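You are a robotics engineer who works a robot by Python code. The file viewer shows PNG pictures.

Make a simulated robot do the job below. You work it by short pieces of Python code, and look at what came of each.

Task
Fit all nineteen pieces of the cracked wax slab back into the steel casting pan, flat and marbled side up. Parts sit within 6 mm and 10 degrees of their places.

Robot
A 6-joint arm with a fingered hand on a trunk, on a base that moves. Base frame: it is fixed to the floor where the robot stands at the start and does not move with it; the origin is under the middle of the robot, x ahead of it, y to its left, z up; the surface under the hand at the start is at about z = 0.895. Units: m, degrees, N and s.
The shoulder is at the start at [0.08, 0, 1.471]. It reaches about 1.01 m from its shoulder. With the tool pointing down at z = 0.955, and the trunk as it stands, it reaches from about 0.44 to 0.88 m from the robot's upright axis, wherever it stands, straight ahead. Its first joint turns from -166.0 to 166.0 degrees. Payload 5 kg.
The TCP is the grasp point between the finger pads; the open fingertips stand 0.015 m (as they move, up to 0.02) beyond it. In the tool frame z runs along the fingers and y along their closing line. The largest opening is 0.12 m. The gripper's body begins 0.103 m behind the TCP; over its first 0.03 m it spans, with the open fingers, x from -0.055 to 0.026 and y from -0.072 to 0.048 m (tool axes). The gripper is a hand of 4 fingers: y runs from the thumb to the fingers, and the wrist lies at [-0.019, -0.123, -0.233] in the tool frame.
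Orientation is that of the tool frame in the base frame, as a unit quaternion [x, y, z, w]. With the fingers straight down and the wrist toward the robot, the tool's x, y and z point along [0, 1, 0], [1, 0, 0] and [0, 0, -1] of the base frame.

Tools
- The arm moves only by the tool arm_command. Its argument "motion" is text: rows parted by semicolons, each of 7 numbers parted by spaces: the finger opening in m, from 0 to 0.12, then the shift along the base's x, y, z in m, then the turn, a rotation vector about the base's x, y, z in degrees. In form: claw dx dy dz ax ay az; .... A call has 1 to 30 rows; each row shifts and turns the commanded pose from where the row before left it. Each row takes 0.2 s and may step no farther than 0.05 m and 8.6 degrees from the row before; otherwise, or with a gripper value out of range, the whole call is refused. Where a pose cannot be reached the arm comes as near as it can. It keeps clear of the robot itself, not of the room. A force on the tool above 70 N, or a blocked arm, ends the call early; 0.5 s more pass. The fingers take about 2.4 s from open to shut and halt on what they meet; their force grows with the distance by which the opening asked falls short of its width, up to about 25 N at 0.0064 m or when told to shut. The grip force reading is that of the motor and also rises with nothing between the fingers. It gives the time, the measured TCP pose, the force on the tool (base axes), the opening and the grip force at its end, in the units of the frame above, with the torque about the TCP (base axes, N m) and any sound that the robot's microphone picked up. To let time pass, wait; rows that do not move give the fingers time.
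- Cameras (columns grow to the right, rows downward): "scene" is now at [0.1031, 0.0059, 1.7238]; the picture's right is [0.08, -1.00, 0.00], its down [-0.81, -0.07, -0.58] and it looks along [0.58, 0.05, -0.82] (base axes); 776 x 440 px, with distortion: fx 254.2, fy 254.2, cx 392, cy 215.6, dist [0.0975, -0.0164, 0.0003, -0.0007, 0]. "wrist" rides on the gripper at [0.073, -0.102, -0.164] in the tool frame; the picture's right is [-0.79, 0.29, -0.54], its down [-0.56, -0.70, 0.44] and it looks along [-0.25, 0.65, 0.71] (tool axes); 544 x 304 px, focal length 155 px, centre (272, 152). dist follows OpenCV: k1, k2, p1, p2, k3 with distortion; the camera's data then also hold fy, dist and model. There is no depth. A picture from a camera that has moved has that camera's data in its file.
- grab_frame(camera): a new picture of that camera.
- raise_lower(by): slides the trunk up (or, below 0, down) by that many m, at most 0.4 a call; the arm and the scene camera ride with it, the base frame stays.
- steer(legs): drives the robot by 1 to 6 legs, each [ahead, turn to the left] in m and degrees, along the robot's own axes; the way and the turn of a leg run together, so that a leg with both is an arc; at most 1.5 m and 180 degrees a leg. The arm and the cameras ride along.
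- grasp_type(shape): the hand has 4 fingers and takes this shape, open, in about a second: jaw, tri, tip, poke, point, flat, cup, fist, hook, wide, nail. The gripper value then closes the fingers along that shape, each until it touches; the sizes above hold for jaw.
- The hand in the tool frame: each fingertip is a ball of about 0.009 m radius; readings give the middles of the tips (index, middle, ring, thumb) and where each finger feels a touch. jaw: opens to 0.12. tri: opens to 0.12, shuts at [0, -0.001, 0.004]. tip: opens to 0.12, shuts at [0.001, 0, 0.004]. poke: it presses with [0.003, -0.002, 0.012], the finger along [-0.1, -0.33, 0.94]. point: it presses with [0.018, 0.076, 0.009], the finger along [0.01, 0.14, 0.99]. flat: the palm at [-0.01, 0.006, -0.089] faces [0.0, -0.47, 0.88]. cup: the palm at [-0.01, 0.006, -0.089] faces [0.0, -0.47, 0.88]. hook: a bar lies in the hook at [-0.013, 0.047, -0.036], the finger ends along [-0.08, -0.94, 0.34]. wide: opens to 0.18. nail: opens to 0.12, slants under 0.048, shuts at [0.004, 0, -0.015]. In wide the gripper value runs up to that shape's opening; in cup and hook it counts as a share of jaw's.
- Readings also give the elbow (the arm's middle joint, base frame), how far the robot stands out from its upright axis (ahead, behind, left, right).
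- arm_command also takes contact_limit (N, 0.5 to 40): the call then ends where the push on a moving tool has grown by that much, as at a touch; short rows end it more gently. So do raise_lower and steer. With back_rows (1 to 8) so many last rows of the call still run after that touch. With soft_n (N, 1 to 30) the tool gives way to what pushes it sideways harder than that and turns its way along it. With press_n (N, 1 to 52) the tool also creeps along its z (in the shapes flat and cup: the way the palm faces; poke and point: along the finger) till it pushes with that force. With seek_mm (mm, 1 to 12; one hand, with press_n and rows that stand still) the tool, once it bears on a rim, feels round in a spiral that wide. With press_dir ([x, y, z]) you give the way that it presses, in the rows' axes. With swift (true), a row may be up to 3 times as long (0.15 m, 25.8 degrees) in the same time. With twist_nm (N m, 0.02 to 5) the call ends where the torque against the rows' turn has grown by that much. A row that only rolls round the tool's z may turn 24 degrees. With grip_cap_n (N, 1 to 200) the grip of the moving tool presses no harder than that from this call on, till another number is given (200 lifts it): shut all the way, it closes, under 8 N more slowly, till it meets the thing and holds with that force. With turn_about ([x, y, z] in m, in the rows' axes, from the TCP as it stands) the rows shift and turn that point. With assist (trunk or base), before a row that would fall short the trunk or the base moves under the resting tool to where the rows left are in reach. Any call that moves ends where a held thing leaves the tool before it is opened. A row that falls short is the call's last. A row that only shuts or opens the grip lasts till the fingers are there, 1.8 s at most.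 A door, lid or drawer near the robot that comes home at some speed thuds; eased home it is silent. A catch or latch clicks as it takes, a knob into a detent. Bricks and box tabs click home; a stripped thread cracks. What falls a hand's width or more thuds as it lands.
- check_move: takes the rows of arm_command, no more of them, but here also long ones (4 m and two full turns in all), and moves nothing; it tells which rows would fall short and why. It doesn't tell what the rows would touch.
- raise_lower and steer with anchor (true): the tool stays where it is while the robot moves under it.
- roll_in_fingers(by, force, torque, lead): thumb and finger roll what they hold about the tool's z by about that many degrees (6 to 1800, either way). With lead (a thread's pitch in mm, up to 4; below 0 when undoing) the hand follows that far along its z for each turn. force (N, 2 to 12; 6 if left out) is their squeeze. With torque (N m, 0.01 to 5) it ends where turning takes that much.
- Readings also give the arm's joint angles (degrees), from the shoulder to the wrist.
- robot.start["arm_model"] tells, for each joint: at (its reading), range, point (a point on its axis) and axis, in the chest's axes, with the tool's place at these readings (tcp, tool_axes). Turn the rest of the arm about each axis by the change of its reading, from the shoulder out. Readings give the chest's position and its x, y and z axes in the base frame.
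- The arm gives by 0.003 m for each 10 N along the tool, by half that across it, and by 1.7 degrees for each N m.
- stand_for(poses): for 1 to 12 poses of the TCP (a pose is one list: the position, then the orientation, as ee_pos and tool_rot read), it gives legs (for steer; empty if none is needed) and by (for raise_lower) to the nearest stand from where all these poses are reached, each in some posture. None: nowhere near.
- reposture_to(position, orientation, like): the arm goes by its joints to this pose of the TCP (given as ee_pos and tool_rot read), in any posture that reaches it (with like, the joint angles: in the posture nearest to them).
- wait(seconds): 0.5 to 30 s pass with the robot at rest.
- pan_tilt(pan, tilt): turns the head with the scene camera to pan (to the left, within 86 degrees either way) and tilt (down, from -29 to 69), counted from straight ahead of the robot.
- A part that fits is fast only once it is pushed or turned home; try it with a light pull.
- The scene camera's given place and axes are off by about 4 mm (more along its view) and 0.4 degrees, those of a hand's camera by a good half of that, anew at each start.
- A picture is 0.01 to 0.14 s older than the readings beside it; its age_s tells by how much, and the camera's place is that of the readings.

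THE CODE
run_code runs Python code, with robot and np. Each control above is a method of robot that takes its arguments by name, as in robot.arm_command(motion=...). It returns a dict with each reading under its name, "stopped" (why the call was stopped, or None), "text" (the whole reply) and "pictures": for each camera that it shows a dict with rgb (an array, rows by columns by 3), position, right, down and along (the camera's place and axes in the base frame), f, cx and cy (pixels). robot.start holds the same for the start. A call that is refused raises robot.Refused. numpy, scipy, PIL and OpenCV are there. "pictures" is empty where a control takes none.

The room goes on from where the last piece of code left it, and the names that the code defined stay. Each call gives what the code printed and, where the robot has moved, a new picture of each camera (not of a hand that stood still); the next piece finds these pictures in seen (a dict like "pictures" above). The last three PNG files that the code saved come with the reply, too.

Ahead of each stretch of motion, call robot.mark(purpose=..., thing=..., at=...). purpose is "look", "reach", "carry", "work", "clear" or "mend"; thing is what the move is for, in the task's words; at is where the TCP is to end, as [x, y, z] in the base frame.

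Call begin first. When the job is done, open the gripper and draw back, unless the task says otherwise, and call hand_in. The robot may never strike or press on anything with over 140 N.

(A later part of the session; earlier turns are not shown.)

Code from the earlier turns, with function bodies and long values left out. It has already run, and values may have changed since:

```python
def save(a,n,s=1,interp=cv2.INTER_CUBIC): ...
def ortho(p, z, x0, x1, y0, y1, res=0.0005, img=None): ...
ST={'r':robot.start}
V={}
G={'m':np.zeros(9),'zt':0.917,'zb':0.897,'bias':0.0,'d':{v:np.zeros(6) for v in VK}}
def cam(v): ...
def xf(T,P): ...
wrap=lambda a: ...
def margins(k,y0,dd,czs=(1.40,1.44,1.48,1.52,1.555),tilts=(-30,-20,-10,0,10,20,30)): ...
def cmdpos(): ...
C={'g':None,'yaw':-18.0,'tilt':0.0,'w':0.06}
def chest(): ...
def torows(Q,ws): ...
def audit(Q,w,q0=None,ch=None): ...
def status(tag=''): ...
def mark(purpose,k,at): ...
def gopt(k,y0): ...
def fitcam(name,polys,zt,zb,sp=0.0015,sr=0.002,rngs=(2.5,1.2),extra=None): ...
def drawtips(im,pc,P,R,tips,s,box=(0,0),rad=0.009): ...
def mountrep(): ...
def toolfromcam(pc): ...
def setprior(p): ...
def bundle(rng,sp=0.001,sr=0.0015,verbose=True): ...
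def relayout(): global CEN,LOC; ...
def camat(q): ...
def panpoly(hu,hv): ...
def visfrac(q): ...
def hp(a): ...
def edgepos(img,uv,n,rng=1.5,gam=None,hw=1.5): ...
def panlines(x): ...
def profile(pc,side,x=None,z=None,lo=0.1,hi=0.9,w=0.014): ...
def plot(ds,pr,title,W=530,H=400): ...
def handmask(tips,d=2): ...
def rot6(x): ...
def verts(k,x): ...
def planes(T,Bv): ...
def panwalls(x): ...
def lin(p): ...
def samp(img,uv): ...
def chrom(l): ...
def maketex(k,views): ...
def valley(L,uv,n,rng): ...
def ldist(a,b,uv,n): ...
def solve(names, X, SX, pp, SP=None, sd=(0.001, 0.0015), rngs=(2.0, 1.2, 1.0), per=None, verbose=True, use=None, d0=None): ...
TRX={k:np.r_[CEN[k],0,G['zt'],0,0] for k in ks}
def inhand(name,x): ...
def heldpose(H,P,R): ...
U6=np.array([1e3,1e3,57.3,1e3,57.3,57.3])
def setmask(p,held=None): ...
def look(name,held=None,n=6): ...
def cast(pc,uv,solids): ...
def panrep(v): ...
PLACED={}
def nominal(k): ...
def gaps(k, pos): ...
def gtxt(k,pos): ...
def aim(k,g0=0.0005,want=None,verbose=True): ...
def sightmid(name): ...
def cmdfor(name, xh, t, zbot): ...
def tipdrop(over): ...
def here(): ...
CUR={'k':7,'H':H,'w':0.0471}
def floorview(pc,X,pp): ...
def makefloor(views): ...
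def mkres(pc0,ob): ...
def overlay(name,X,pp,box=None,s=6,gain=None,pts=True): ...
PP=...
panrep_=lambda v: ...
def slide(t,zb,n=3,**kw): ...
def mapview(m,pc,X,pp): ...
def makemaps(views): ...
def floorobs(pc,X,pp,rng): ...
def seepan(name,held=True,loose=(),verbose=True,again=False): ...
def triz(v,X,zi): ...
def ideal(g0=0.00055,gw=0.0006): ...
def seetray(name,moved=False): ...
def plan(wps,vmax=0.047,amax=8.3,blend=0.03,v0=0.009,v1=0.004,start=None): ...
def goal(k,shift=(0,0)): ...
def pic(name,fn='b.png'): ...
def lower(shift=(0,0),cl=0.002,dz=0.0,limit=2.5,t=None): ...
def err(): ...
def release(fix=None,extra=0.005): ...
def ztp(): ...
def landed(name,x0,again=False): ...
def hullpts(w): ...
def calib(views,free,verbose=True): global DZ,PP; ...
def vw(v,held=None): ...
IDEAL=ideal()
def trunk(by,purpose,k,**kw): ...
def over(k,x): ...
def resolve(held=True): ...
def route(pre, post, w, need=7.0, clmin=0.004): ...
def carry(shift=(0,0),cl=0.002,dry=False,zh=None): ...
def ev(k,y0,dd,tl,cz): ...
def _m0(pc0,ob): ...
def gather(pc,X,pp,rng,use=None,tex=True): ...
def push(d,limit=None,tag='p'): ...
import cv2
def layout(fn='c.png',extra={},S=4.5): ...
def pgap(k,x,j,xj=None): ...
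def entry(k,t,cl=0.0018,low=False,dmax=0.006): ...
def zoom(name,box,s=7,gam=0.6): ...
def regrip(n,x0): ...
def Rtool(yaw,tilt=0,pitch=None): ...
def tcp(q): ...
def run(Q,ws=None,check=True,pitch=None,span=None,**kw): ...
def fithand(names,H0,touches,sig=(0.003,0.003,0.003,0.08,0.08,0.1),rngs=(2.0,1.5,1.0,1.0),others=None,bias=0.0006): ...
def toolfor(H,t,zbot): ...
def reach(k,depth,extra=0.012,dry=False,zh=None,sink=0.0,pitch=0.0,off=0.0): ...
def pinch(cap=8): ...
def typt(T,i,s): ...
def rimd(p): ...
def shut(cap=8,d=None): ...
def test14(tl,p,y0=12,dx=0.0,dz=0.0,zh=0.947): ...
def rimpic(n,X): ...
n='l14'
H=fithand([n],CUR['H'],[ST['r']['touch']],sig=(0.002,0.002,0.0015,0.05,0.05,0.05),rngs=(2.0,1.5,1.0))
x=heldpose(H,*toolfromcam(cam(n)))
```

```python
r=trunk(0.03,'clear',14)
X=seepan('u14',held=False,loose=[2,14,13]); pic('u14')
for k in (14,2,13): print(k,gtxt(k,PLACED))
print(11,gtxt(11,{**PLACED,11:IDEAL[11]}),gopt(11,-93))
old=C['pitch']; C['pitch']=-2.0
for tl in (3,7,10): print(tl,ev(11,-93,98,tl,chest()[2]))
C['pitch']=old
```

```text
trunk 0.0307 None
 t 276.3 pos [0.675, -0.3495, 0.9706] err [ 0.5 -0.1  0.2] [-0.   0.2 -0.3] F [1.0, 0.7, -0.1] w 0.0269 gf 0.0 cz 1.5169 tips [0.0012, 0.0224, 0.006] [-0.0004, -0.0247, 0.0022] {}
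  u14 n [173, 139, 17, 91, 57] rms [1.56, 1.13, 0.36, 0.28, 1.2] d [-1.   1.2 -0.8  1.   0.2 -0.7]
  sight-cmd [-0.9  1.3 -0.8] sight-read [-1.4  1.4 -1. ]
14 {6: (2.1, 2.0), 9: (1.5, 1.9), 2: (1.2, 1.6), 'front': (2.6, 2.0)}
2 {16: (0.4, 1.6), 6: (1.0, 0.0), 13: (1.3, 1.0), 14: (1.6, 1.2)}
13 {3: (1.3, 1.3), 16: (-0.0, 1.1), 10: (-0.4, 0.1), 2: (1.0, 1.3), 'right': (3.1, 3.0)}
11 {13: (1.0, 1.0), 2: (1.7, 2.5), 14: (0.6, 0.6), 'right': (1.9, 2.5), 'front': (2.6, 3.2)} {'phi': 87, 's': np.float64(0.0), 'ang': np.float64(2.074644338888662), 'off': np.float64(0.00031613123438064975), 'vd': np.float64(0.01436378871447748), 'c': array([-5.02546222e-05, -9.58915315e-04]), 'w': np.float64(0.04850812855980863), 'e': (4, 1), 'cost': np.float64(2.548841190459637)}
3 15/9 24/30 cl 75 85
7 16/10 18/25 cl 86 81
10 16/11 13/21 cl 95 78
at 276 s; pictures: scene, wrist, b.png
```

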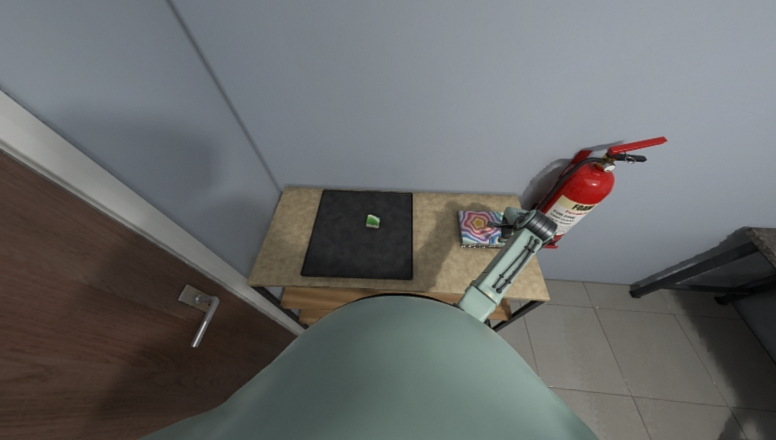

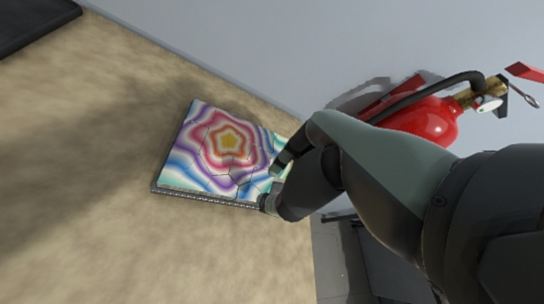

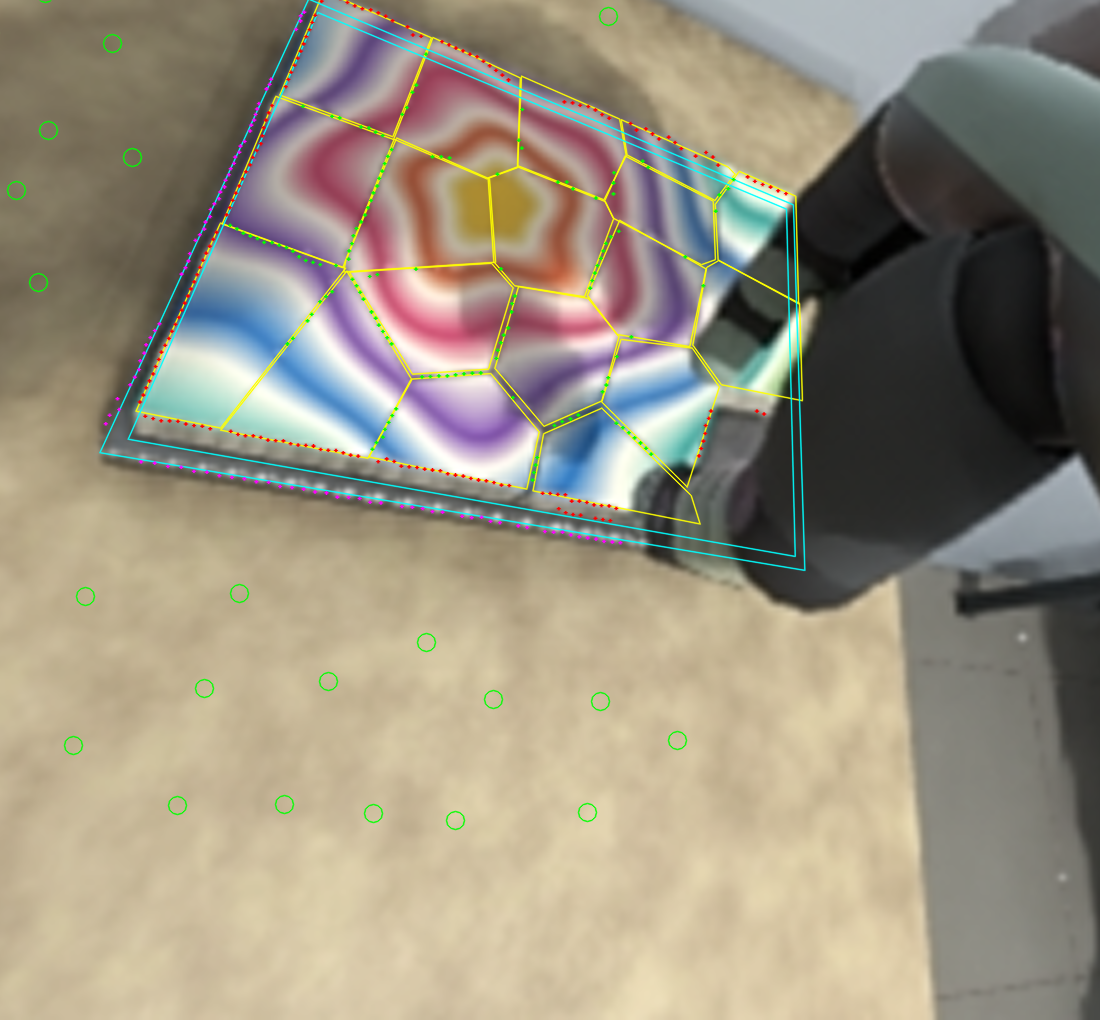

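```python
OFFT=np.array([-0.0005,0.0006,0]); r=reach(11,0.0008,pitch=-2.0); CUR['depth']=0.0015
n='o11'; X=seetray(n); solve([n],X,{},None,sd=(0.0012,0.002),rngs=(2.0,1.2,1.0))
d=np.r_[xf(TRX[11][:3],CUR['g']['c'])+CUR['off'],G['zt']-CUR['depth']]-sightmid(n); print('correct',(d*1e3).round(1),sightmid(n).round(4))
rimpic(n,X)
```

```text
route (0, 0) {'n': 15.0, 'mg': 9.7, 'at': 12.0, 'cl': 75.5, 'clat': 14.0, 'dq': 14.8}
reach 11 g 2 49 open 0.0605 mg 9.7 cl 75.5 max turn 7.44
 t 279.7 pos [0.7293, 0.1283, 0.9194] err [-0.1  0.7 -1.8] [ 0.4 -0.  -0.1] F [-0.1, 0.3, -0.3] w 0.0578 gf 0.1 cz 1.5175 tips [0.0, 0.0391, 0.0051] [0.0007, -0.0395, 0.0029] {}
  o11 n [39, 0, 1, 0, 0] rms [1.23, 0, 1.4, 0, 0] d [-0.1  0.6  0.8 -0.1 -0.  -0.3]
  sight-cmd [-0.1  1.  -0.1] sight-read [-0.1  0.2  1.7]
  o11 n [39, 0, 1, 0, 0] rms [1.2, 0, 1.4, 0, 0] d [-0.1  0.8  1.3 -0.2  0.3 -0.5]
correct [ 0.8 -1.8 -1.1] [0.7293 0.1286 0.9177]
at 280 s; pictures: scene, wrist, a.png
```

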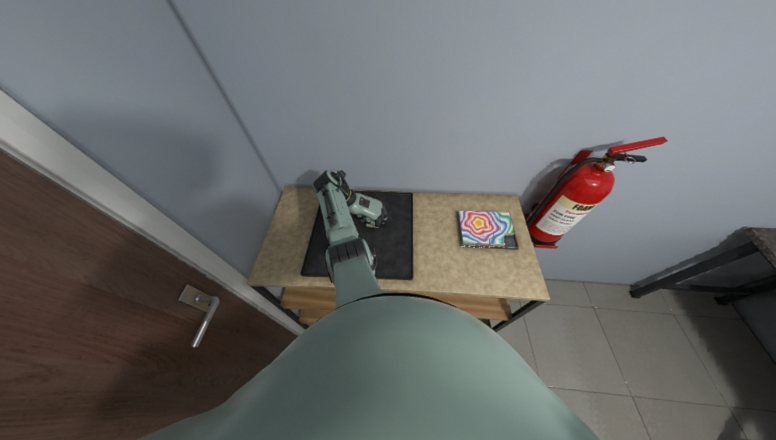

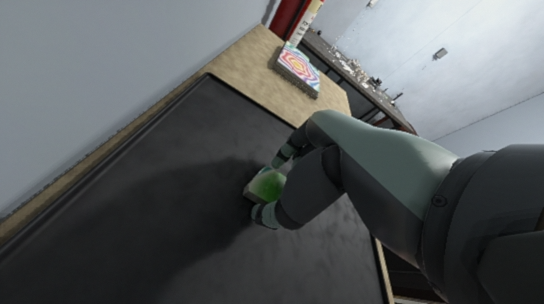

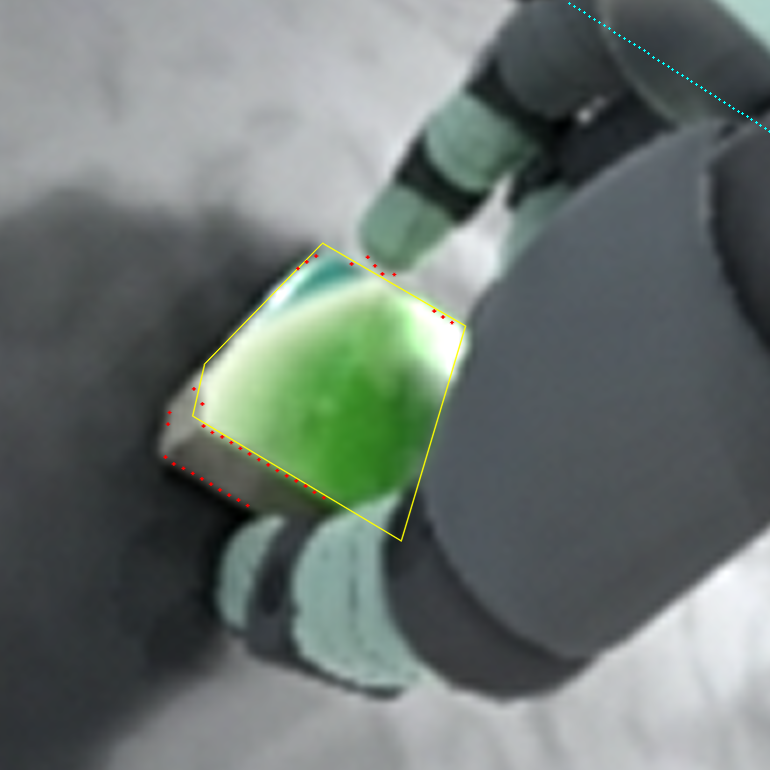

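```python
X=shut()
H=fithand(['g11'],CUR['H'],[ST['r']['touch']],sig=(0.002,0.002,0.0012,0.005,0.005,0.03),rngs=(1.5,1.0)); x=heldpose(H,*toolfromcam(cam('g11')))
CUR['H']=H; CUR['x']=x; Rt=Rtool(0,C['tilt']); print([round(float((Rt@(H[0]-np.array(ST['r']['fingertips'][i])))[2])*1e3,1) for i in (0,3)])
save(overlay('g11',{11:x},None,(220,130,330,240),7),'a.png')
CUR['turn']=98; OFFP=np.array([0.0016,-0.0012,0.001]); print(gtxt(11,{**PLACED,11:goal(11,(0.0005,0.0008))})); Q=carry(shift=(0.0005,0.0008),dry=True)
```

```text
t 280.8 pos [0.7292, 0.1279, 0.9193] err [-0.2  0.3 -1.9] [ 0.4 -0.  -0.1] F [0.4, 0.0, 0.3] w 0.0447 gf 7.9 cz 1.5175 tips [-0.0001, 0.03, 0.0047] [-0.0009, -0.0332, 0.003] {'mean force': [0.23, -0.26, 0.15], 'touch': [[-0.0003, 0.0238, 0.0053], None, None, [-0.0006, -0.0247, 0.003]]}
  g11 n [29, 0, 1, 0, 0] rms [0.99, 0, 1.43, 0, 0] d [-0.1  0.8  1.7 -0.4  0.4 -0.5]
  sight-cmd [-0.3  1.   0.8] sight-read [-0.1  0.6  2.7] piece moved [-0.57  0.69  3.65] +- [0.6  0.64 0.84]
  in hand [ 0.3 -0.1  4. ] grasp centre y 0.9 touch mid y -0.4 depth index, thumb [-0.3, 0.2]
  in hand [ 0.5 -0.8  3.5] d [ 0.3 -0.7 -0.4  0.1 -0.  -0.2] +- [0.3 0.3 0.5 0.3 0.3 0.4] touch res [-0.5  0.2] n [28] cost 73.5
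[0.1, 0.7]
{13: (0.4, 0.5), 2: (0.9, 1.6), 14: (-0.0, -0.0), 'right': (2.7, 3.2), 'front': (3.2, 3.7)}
entry [-1.3 -2.6] {13: (2.0, 2.1), 2: (3.7, 4.5), 14: (2.0, 2.0), 'right': (0.2, 0.7), 'front': (1.8, 2.3)} {}
  release underside 0.9156 {'index': {13}, 'thumb': {'rim'}}
  route (0, 0) {'n': 17.0, 'mg': 10.3, 'at': 2.0, 'cl': 75.5, 'clat': 0.0, 'dq': 15.6}
carry 11 [ 0.6876 -0.4032  0.9446  0.7932  3.    ]
at 281 s; pictures: scene, wrist, a.png
```

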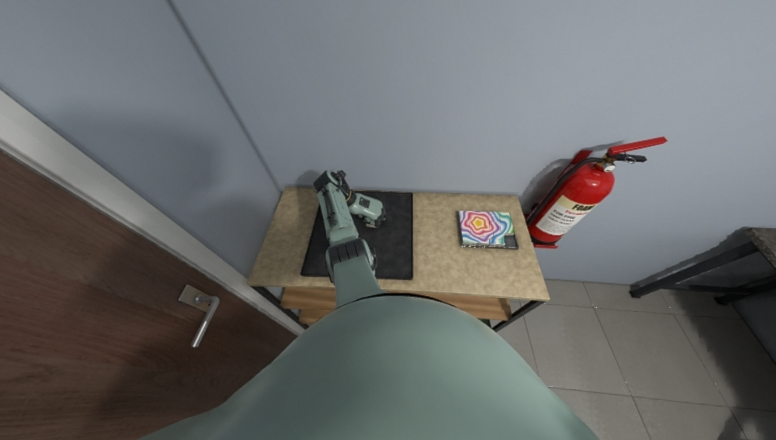

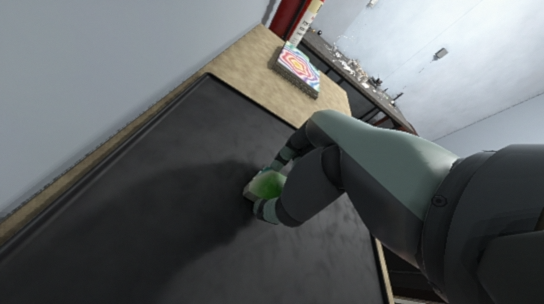

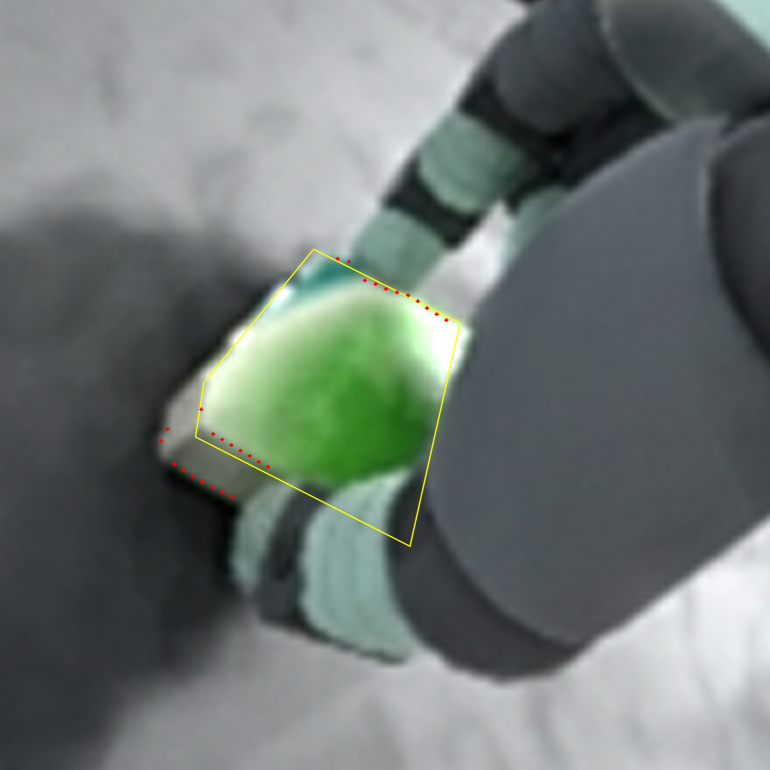

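```python
_gt=gather
def gather(pc,X,pp,rng,use=None,tex=True):
    E_,CR,TX,PE,FO=_gt(pc,X,pp,rng,use,tex); return E_,CR,[t for t in TX if t[0] not in NOTEX],PE,FO
NOTEX={11}
G['d']['g11']=np.array([0,0.0004,0.0002,0,0,0]); H0=inhand('g11',CUR['tray']); print((H0[0]*1e3).round(1))
H=fithand(['g11'],H0,[ST['r']['touch']],sig=(0.002,0.002,0.001,0.005,0.005,0.03),rngs=(2.0,1.5,1.0,1.0)); x=heldpose(H,*toolfromcam(cam('g11'))); print(((x-CUR['tray'])*U6).round(1))
CUR['H']=H; CUR['x']=x; print([round(float((Rt@(H[0]-np.array(ST['r']['fingertips'][i])))[2])*1e3,1) for i in (0,3)])
save(np.hstack([overlay('g11',{11:x},None,(230,150,300,220),10),zoom('g11',(230,150,300,220),10,0.8)]),'a.png')
```

```text
[0.7 0.2 2.5]
  in hand [-0.4 -0.8  2.7] d [-1.2 -1.   0.2  0.   0.   0.4] +- [0.9 0.3 0.6 0.3 0.3 1.1] touch res [0.1 0.1] n [33] cost 1.3
[-1.1  1.1 -0.4 -0.3  0.  -0. ]
[0.9, 1.5]
at 281 s; pictures: a.png
```

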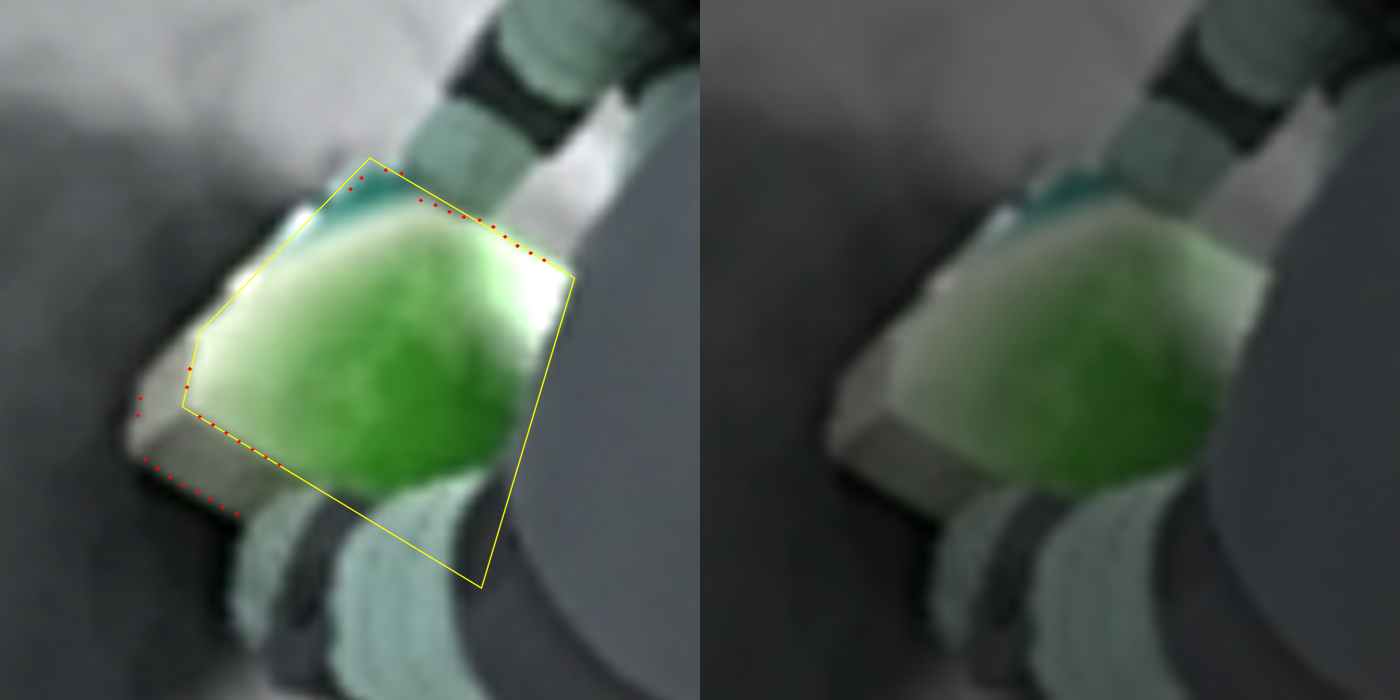

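```python
Q=carry(shift=(0.0005,0.0008),cl=0.0026,dry=True)
if audit(Q,CUR['w'])['mg']>2: X=carry(shift=(0.0005,0.0008),cl=0.0026)
```

```text
entry [-1.8 -3.4] {13: (2.6, 2.7), 2: (4.6, 5.4), 14: (2.6, 2.6), 'right': (-0.7, -0.1), 'front': (1.2, 1.8)} {}
  release underside 0.9164 {'index': {13}, 'thumb': {'rim'}}
  route (0, 0) {'n': 17.0, 'mg': 10.2, 'at': 2.0, 'cl': 75.5, 'clat': 0.0, 'dq': 15.9}
carry 11 [ 0.6871 -0.403   0.9438  5.042   3.    ]
entry [-1.8 -3.4] {13: (2.6, 2.7), 2: (4.6, 5.4), 14: (2.6, 2.6), 'right': (-0.7, -0.1), 'front': (1.2, 1.8)} {}
  release underside 0.9164 {'index': {13}, 'thumb': {'rim'}}
  route (0, 0) {'n': 17.0, 'mg': 10.2, 'at': 2.0, 'cl': 75.5, 'clat': 0.0, 'dq': 15.9}
carry 11 [ 0.6871 -0.403   0.9438  5.042   3.    ]
 t 284.7 pos [0.6873, -0.4029, 0.9492] err [0.4 0.3 1.4] [ 0.1  0.2 -0.2] F [0.3, -0.2, -0.4] w 0.0439 gf 7.9 cz 1.5175 tips [-0.0001, 0.03, 0.0047] [-0.0002, -0.0324, 0.0041] {'touch': [[-0.0002, 0.0236, 0.0044], None, None, [-0.0006, -0.0246, 0.0048]]}
  c11 n [196, 156, 18, 74, 60] rms [2.2, 1.04, 0.36, 0.47, 1.74] d [-1.2  1.2 -0.9  1.  -0.5 -0.1]
  moved {13: [-0.2, -0.1, 0.3], 14: [-0.1, -0.2, -0.5]}
  slip [ 0.03 -0.22 -0.49  0.01 -0.08  0.12] tilt [ 0.1 -0.1] under 0.9268
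  gaps {13: (1.9, 1.5), 2: (4.4, 5.0), 14: (2.5, 2.5), 'right': (-0.3, -0.2), 'front': (2.1, 2.3)}
  sight-cmd [-0.9  1.5 -0.2] sight-read [-1.3  1.2 -1.6]
at 285 s; pictures: scene, wrist, b.png
```

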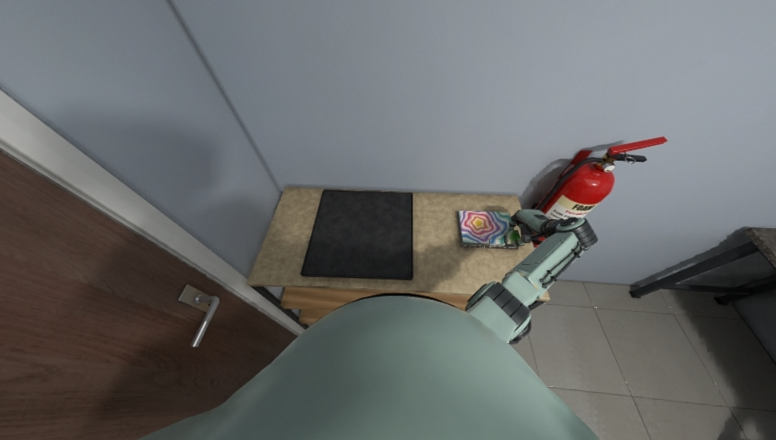

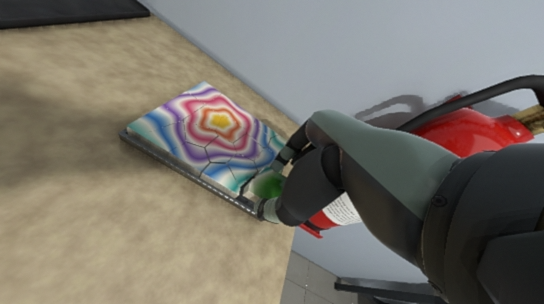

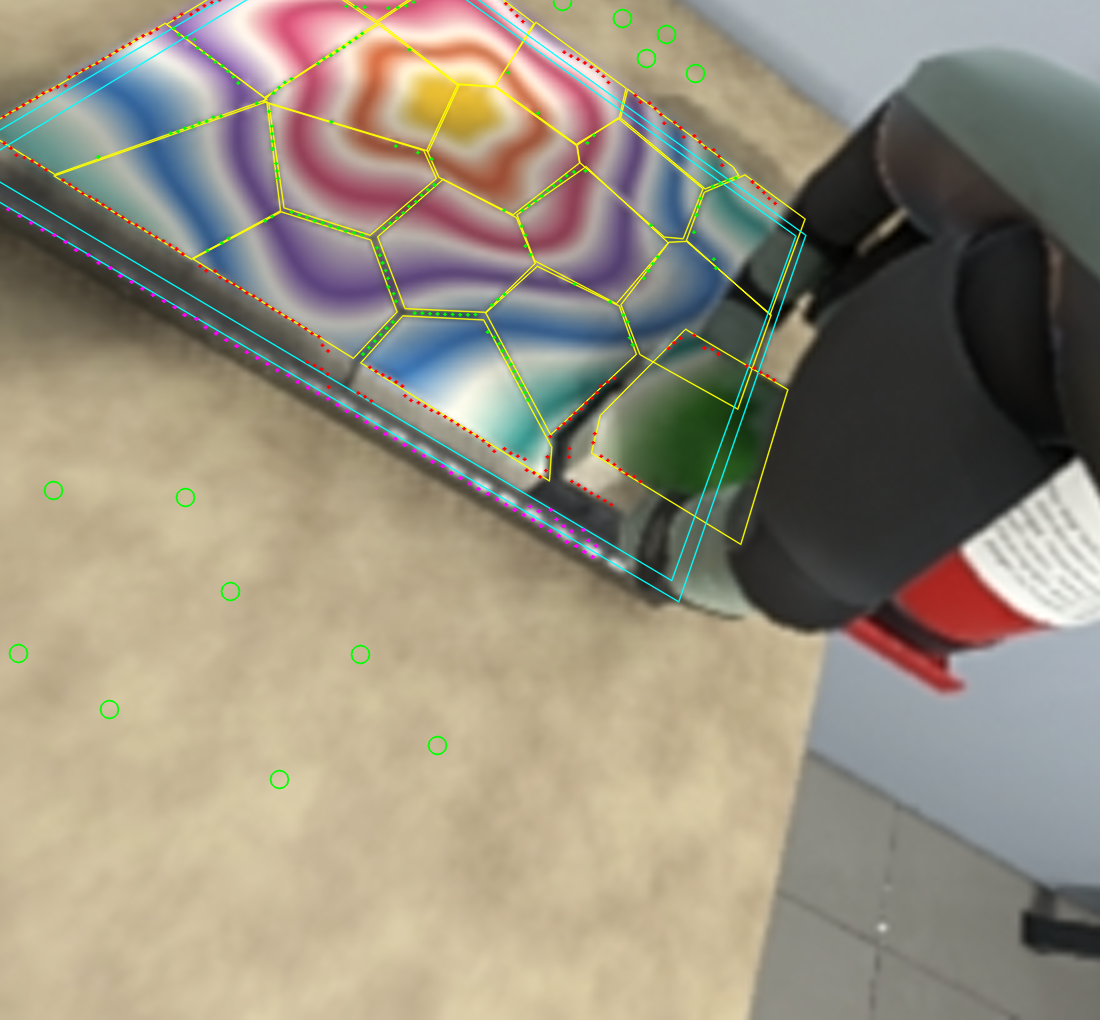

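```python
X=lower(shift=(0.0003,0.0011),cl=0.0022,dz=0.0008); resolve()
```

```text
entry [-1.5 -3.3] {13: (2.3, 2.2), 2: (4.2, 5.1), 14: (2.2, 2.2), 'right': (-0.2, 0.3), 'front': (1.4, 1.9)} {}
  underside 0.9171 {'index': {13}, 'thumb': {'rim'}} gaps at goal {13: (0.4, 0.3), 2: (0.6, 1.5), 14: (-0.4, -0.4), 'right': (3.0, 3.6), 'front': (3.0, 3.5)}
 t 286.2 pos [0.688, -0.3984, 0.9373] err [ 0.1  1.3 -0.8] [ 0.1  0.2 -0.2] F [0.0, -0.5, -0.6] w 0.0439 gf 8.1 cz 1.5171 tips [-0.0001, 0.03, 0.0047] [-0.0002, -0.0324, 0.0041] {'touch': [[0.0008, 0.0237, 0.0045], None, None, [-0.001, -0.0249, 0.004]]}
  s11 n [179, 177, 18, 69, 58] rms [2.29, 1.05, 0.37, 0.43, 1.82] d [-1.8  0.7 -0.4  1.9 -0.6 -0.6]
  slip [-0.1  -0.07 -0.5  -0.01 -0.02  0.25] tilt [0.1 0.2] under 0.9165
  gaps {13: (1.4, 1.1), 2: (1.0, 1.8), 14: (-0.8, -0.8), 'right': (3.2, 3.5), 'front': (2.3, 2.6)}
  sight-cmd [-1.7  1.6 -0.8] sight-read [-1.8  0.3 -0.1]
  to go x,y,turn,z [ 0.8 -0.1  0.2  0.6]
  pushed by contact {17: [-0.6, 0.1, 0.3], 14: [-0.2, 0.4, -0.3]}
at 286 s; pictures: scene, wrist, b.png
```

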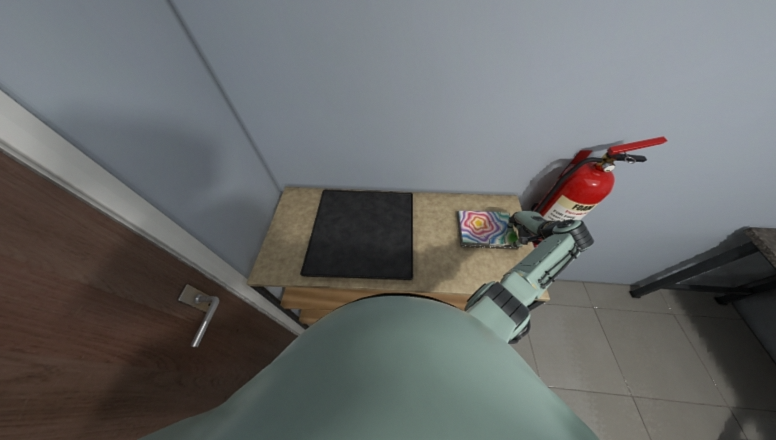

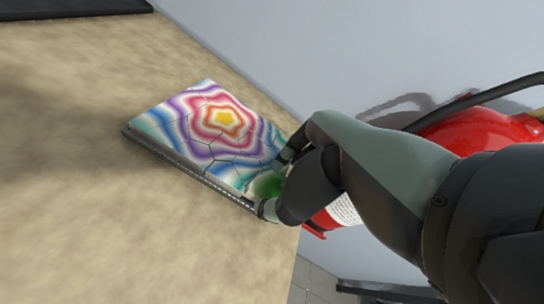

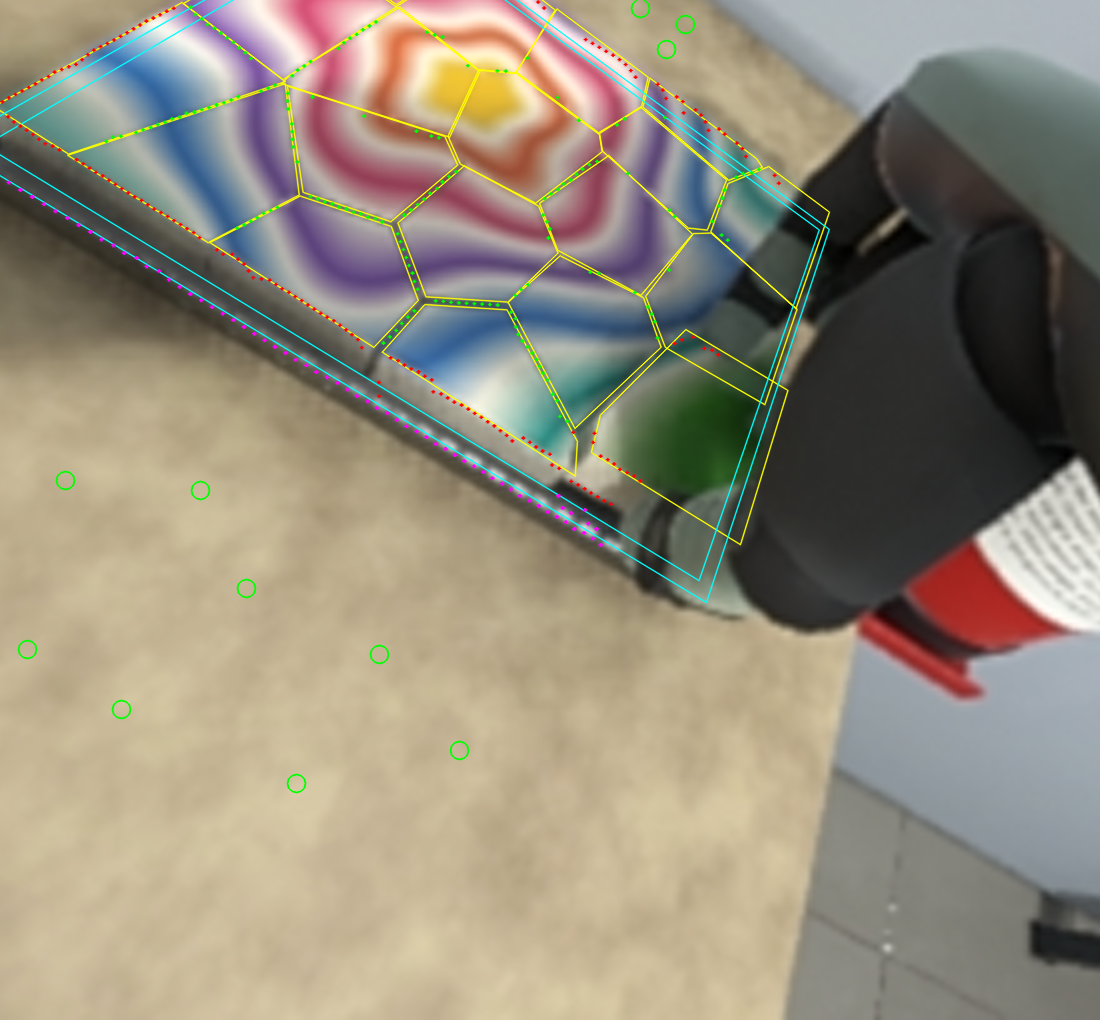

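```python
X=release(fix=(0.7,0,0,0.2))
```

```text
t 288.1 pos [0.6905, -0.3993, 0.9392] err [1.9 0.4 0.9] [ 0.1  0.2 -0.2] F [-0.5, 0.2, 0.2] w 0.0534 gf 0.1 cz 1.5171 tips [-0.0005, 0.0354, 0.0045] [-0.0005, -0.0365, 0.0042] {'mean force': [-0.12, 0.07, -0.29]}
  r11 n [188, 194, 18, 62, 59] rms [2.23, 1.07, 0.37, 0.43, 2.09] d [-2.3  1.2 -0.6  0.9 -0.2  0.5]
  moved {17: [0.6, -0.1, -0.2], 13: [0.1, 0.3, 0.0], 14: [0.1, -0.4, -0.1], 11: [0.6, -0.1, 0.3]}
  sight-cmd [-1.3  1.6 -0.2] sight-read [-3.2  1.2 -1.1]
  landed 11 shift [ 0.3 -0.4  0.8] free fit dz,tilt [ 0.1 -0.4 -0.6] +- [2.5 4.1 2.8] gaps {13: (0.3, 0.6), 2: (1.1, 2.3), 14: (0.2, 0.2), 'right': (2.4, 3.5), 'front': (2.9, 3.9)} off nominal [2.1 2.2] 1.0
at 288 s; pictures: scene, wrist, b.png
```

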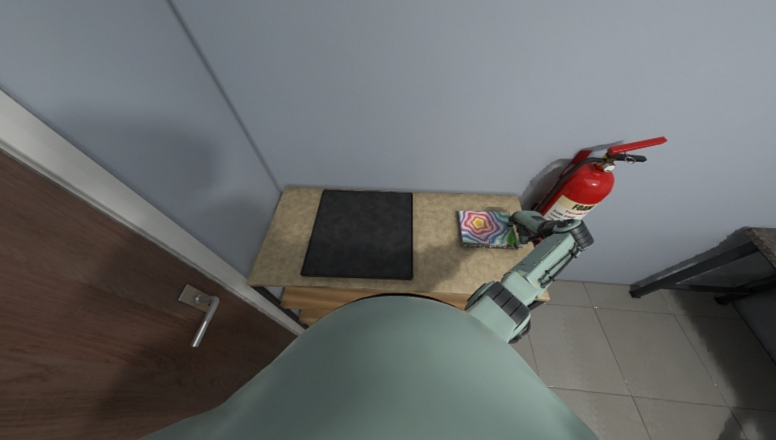

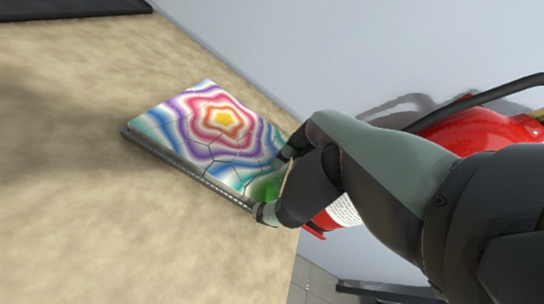

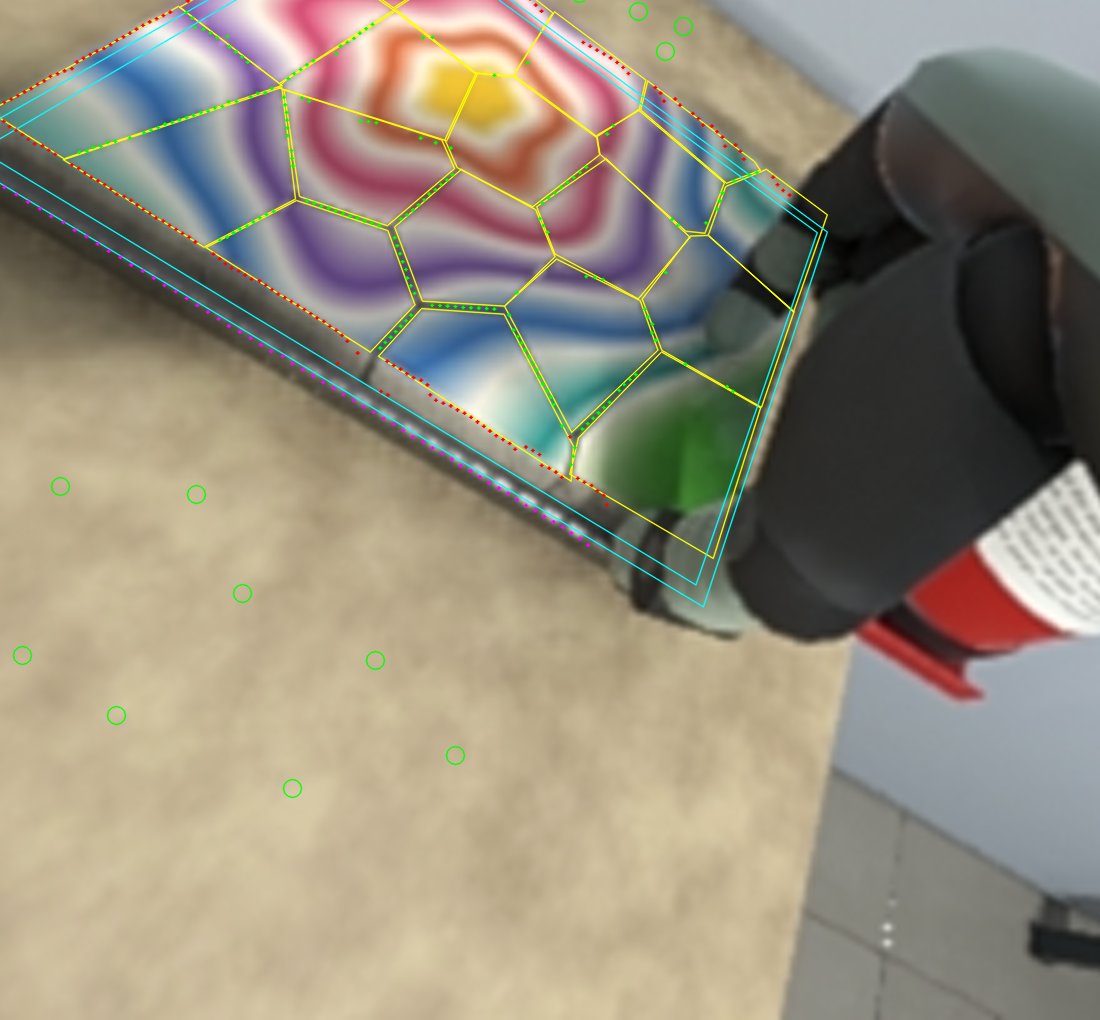

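```python
h=here(); Q=plan([np.r_[h[:2],0.975,h[3:]],np.r_[0.645,-0.445,1.02,-5,3]],blend=0.025); print(audit(Q,0.09))
mark('clear',0,tcp(Q[-1])[0]); r=run(Q,np.where(np.arange(len(Q)-1)<2,C['w'],0.09)); status()
X=seepan('end',held=False,loose=[11,14,13,2]); save(overlay('end',PLACED,PP,(130,40,330,230),5),'b.png')
for k in sorted(PLACED): print(k,((PLACED[k][:2]-nominal(k)[:2])*1e3).round(1),round(np.linalg.norm(PLACED[k][:2]-nominal(k)[:2])*1e3,1),round(wrap(np.degrees(PLACED[k][2]-nominal(k)[2])),1))
o=ortho(cam('end'),ztp(),0.64,0.83,-0.44,-0.20,0.00022,V['end']['rgb']); save(o.clip(0,255).astype(np.uint8),'a.png')
```

```text
{'n': 6, 'mg': np.float64(24.2), 'at': 0, 'cl': np.float64(83.9), 'clat': 2, 'dq': np.float64(5.3), 'q': array([ 51.23561581,  33.50745779,   0.        ,  71.75213797,
        29.4250002 , -79.20033338, -43.96319712])}
 t 289.8 pos [0.6451, -0.4437, 1.0236] err [ 0.3  1.5 -0.4] [ 0.2  0.5 -0.3] F [-0.8, 0.1, 1.0] w 0.0907 gf 0.0 cz 1.5171 tips [0.0006, 0.055, 0.0045] [-0.0008, -0.0548, 0.0042] {}
  end n [180, 128, 18, 116, 59] rms [1.99, 1.24, 0.35, 0.3, 1.31] d [-2.4  1.2 -0.5 -0.6 -1.2  0.4]
  moved {13: [0.3, 0.1, 0.1], 11: [0.4, -0.1, 0.1]}
  sight-cmd [-2.1  1.9 -0.6] sight-read [-2.3  0.4 -0.2]
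1 [1.7 2.4] 2.9 -0.0
2 [1.9 2.9] 3.5 -1.0
3 [1.2 3. ] 3.2 -0.5
4 [1.2 2.1] 2.4 -0.6
5 [0.7 1.1] 1.3 -0.1
6 [2.6 2. ] 3.3 -0.3
7 [1.2 0.6] 1.3 0.2
8 [2.  1.8] 2.7 -0.6
9 [1.8 2.5] 3.0 -0.8
10 [0.6 2.6] 2.7 -0.6
11 [2.5 2.1] 3.3 1.1
12 [2.4 0.8] 2.6 -0.1
13 [1.9 2.6] 3.2 0.3
14 [0.9 1.6] 1.9 -1.2
15 [1.4 0.4] 1.5 0.2
16 [1.9 1.9] 2.7 -2.4
17 [2.2 0.9] 2.4 -0.3
18 [0.8 2.4] 2.6 -1.1
19 [2.3 2.5] 3.4 -0.4
at 290 s; pictures: scene, wrist, b.png, a.png
```

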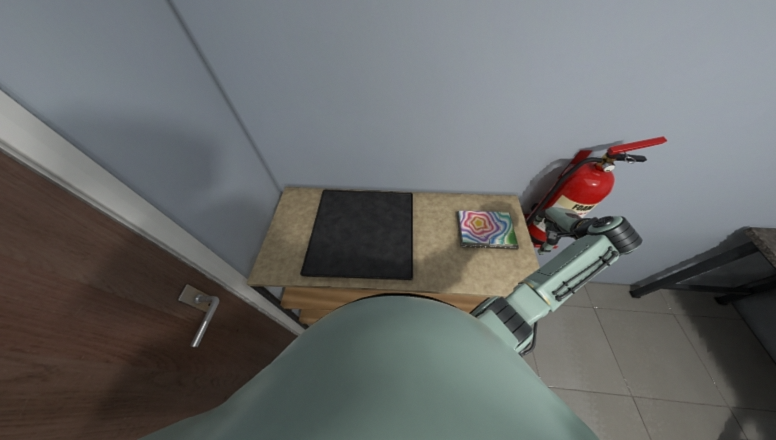

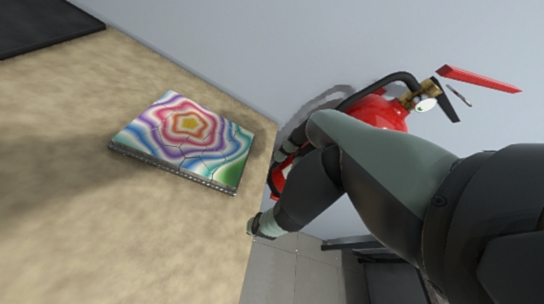

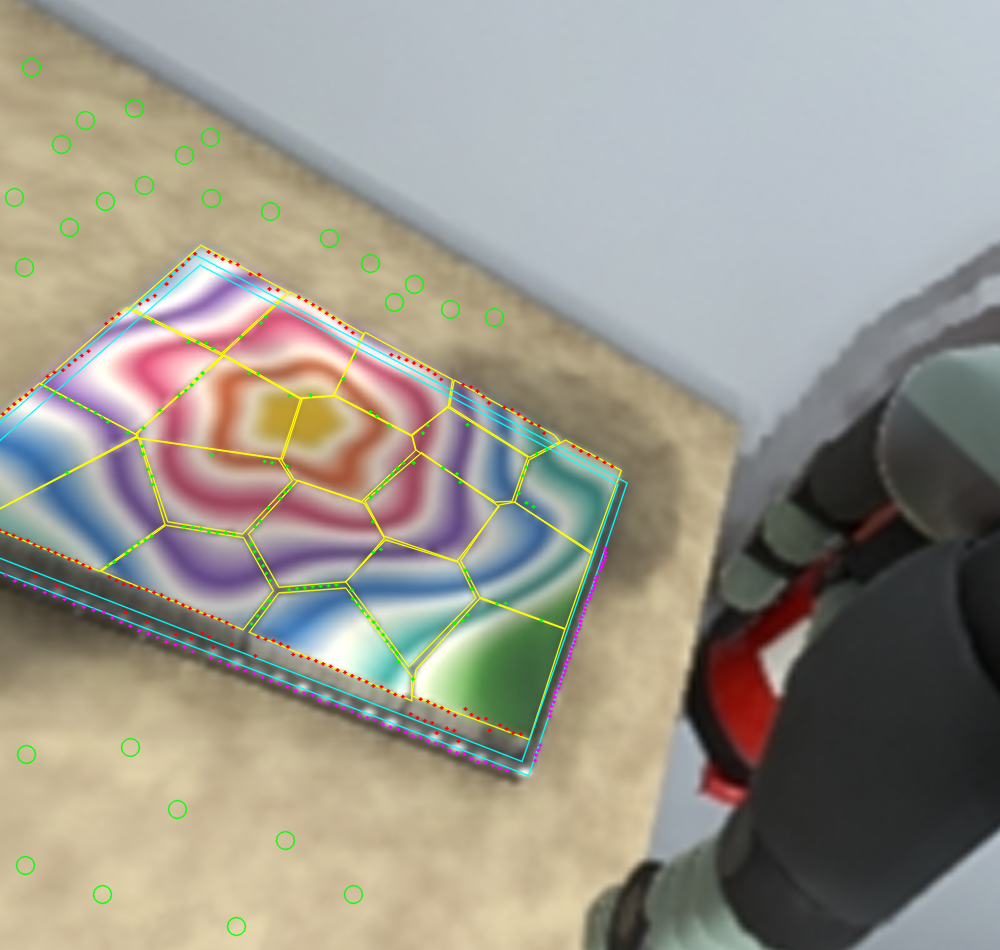

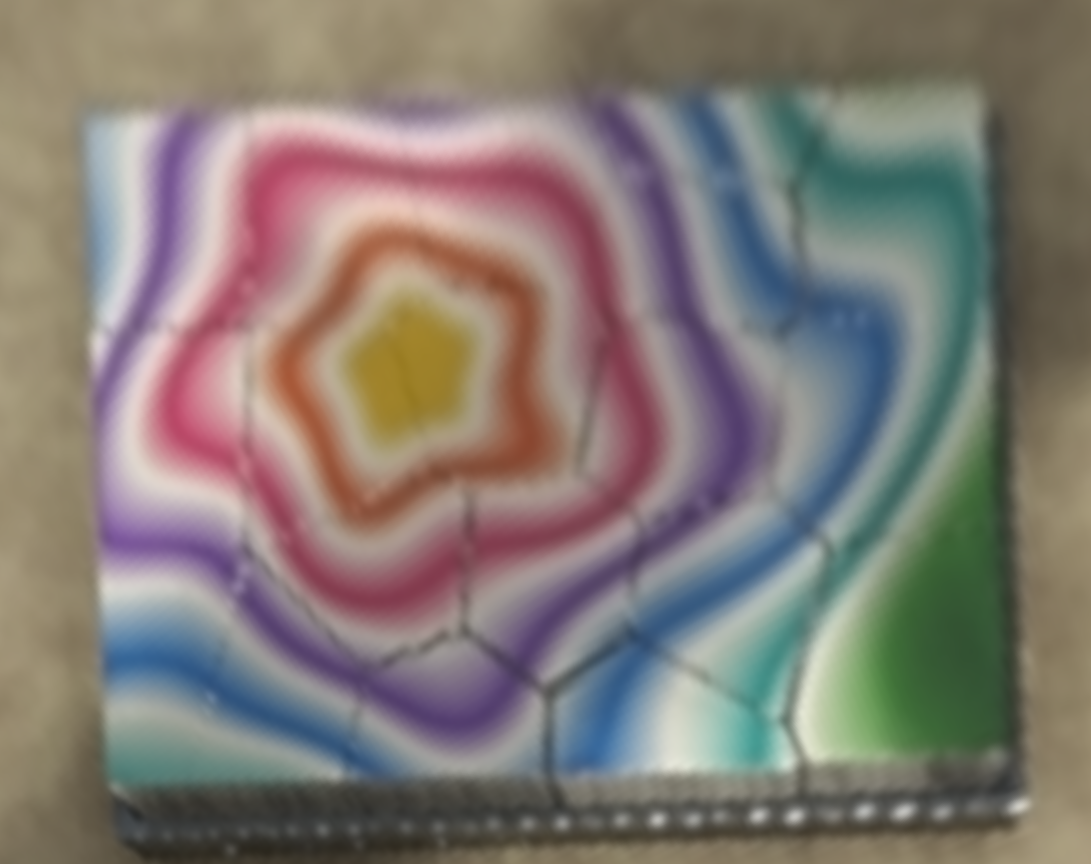

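```python
bakd={n:G['d'][n].copy() for n in ('end','r11','u14','v2','u13','r10')}
allk=list(PLACED); per={'end':allk,'r11':allk,'u14':[k for k in allk if k!=11],'v2':[k for k in allk if k not in (11,14)]}
X3,SO,_=solve(list(per),PLACED,{k:[0.001,0.001,0.02,0.003,0.08,0.08] for k in allk},PP,sd=(0,0),rngs=(1.5,1.0),per=per)
for k in sorted(allk): print(k,'dz, tilt',((X3[k]-PLACED[k])*U6)[3:].round(1),'+-',(SO[k]*U6)[3:].round(1))
p=robot.grab_frame(camera='scene')['pictures']['scene']; save(cv2.resize(p['rgb'][170:300,285:565],None,fx=5,fy=5,interpolation=cv2.INTER_CUBIC),'a.png')
```

```text
end n [177, 127, 18, 107, 60] rms [1.96, 1.18, 0.35, 0.31, 1.3] d [-2.4  1.2 -0.5 -0.6 -1.2  0.4]
  r11 n [189, 191, 18, 62, 59] rms [2.25, 1.12, 0.37, 0.43, 2.09] d [-2.3  1.2 -0.6  0.9 -0.2  0.5]
  u14 n [168, 138, 17, 89, 57] rms [1.6, 1.15, 0.36, 0.28, 1.2] d [-1.   1.2 -0.8  1.   0.2 -0.7]
  v2 n [105, 395, 17, 84, 7] rms [1.71, 0.95, 0.48, 0.4, 0.83] d [-0.3  1.9 -1.1 -1.5  0.7  0.7]
1 dz, tilt [ 0.3 -0.5  1.4] +- [0.1 0.8 0.6]
2 dz, tilt [ 0.7  0.1 -0.4] +- [0.1 0.6 0.7]
3 dz, tilt [0.1 0.4 0.2] +- [0.3 0.7 1.5]
4 dz, tilt [0.1 0.4 0.5] +- [0.2 0.7 0.6]
5 dz, tilt [-0.1 -0.9 -0.2] +- [0.1 0.5 0.4]
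6 dz, tilt [0.4 0.4 0.2] +- [0.1 0.7 0.7]
7 dz, tilt [ 0.1 -1.1  0.5] +- [0.1 0.8 0.5]
8 dz, tilt [ 0.6  0.4 -0.1] +- [0.1 0.7 0.5]
9 dz, tilt [ 0.3  0.5 -0. ] +- [0.2 0.7 1.2]
10 dz, tilt [-0.3  0.8  2. ] +- [0.3 0.9 0.7]
11 dz, tilt [ 0.3 -1.1 -1.1] +- [1.7 3.1 1.9]
12 dz, tilt [ 0.5 -0.1  0.3] +- [0.1 0.7 0.4]
13 dz, tilt [ 0.5 -0.2 -1.1] +- [0.2 0.7 0.8]
14 dz, tilt [-0.5  1.  -0.4] +- [0.5 1.5 1.4]
15 dz, tilt [0.5 0.4 0.3] +- [0.1 0.6 0.5]
16 dz, tilt [ 0.4 -1.1 -0. ] +- [0.2 0.9 0.9]
17 dz, tilt [ 0.4 -0.2  0.7] +- [0.1 0.8 0.6]
18 dz, tilt [-0.1  0.3 -0.9] +- [0.4 0.9 1.9]
19 dz, tilt [ 0.4  0.9 -0.6] +- [0.1 0.6 0.8]
at 290 s; pictures: a.png
```

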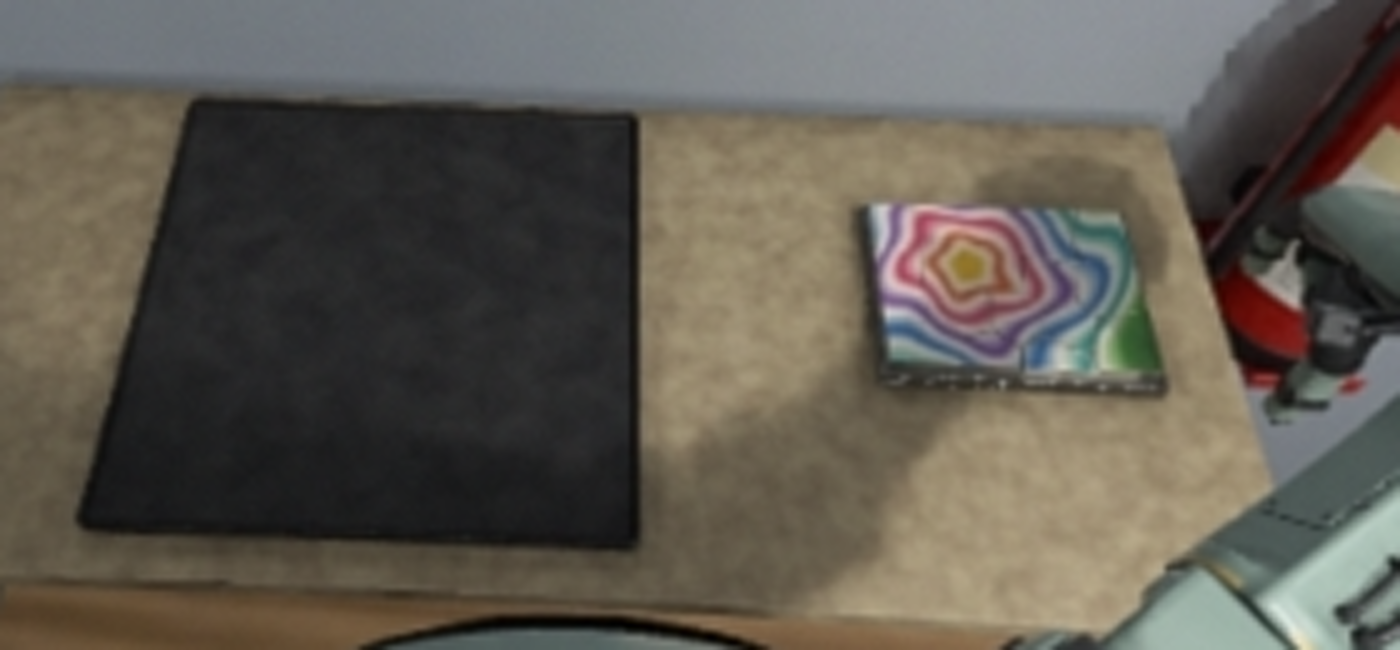

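Request:
hand_in()

```text
Handed in.
```

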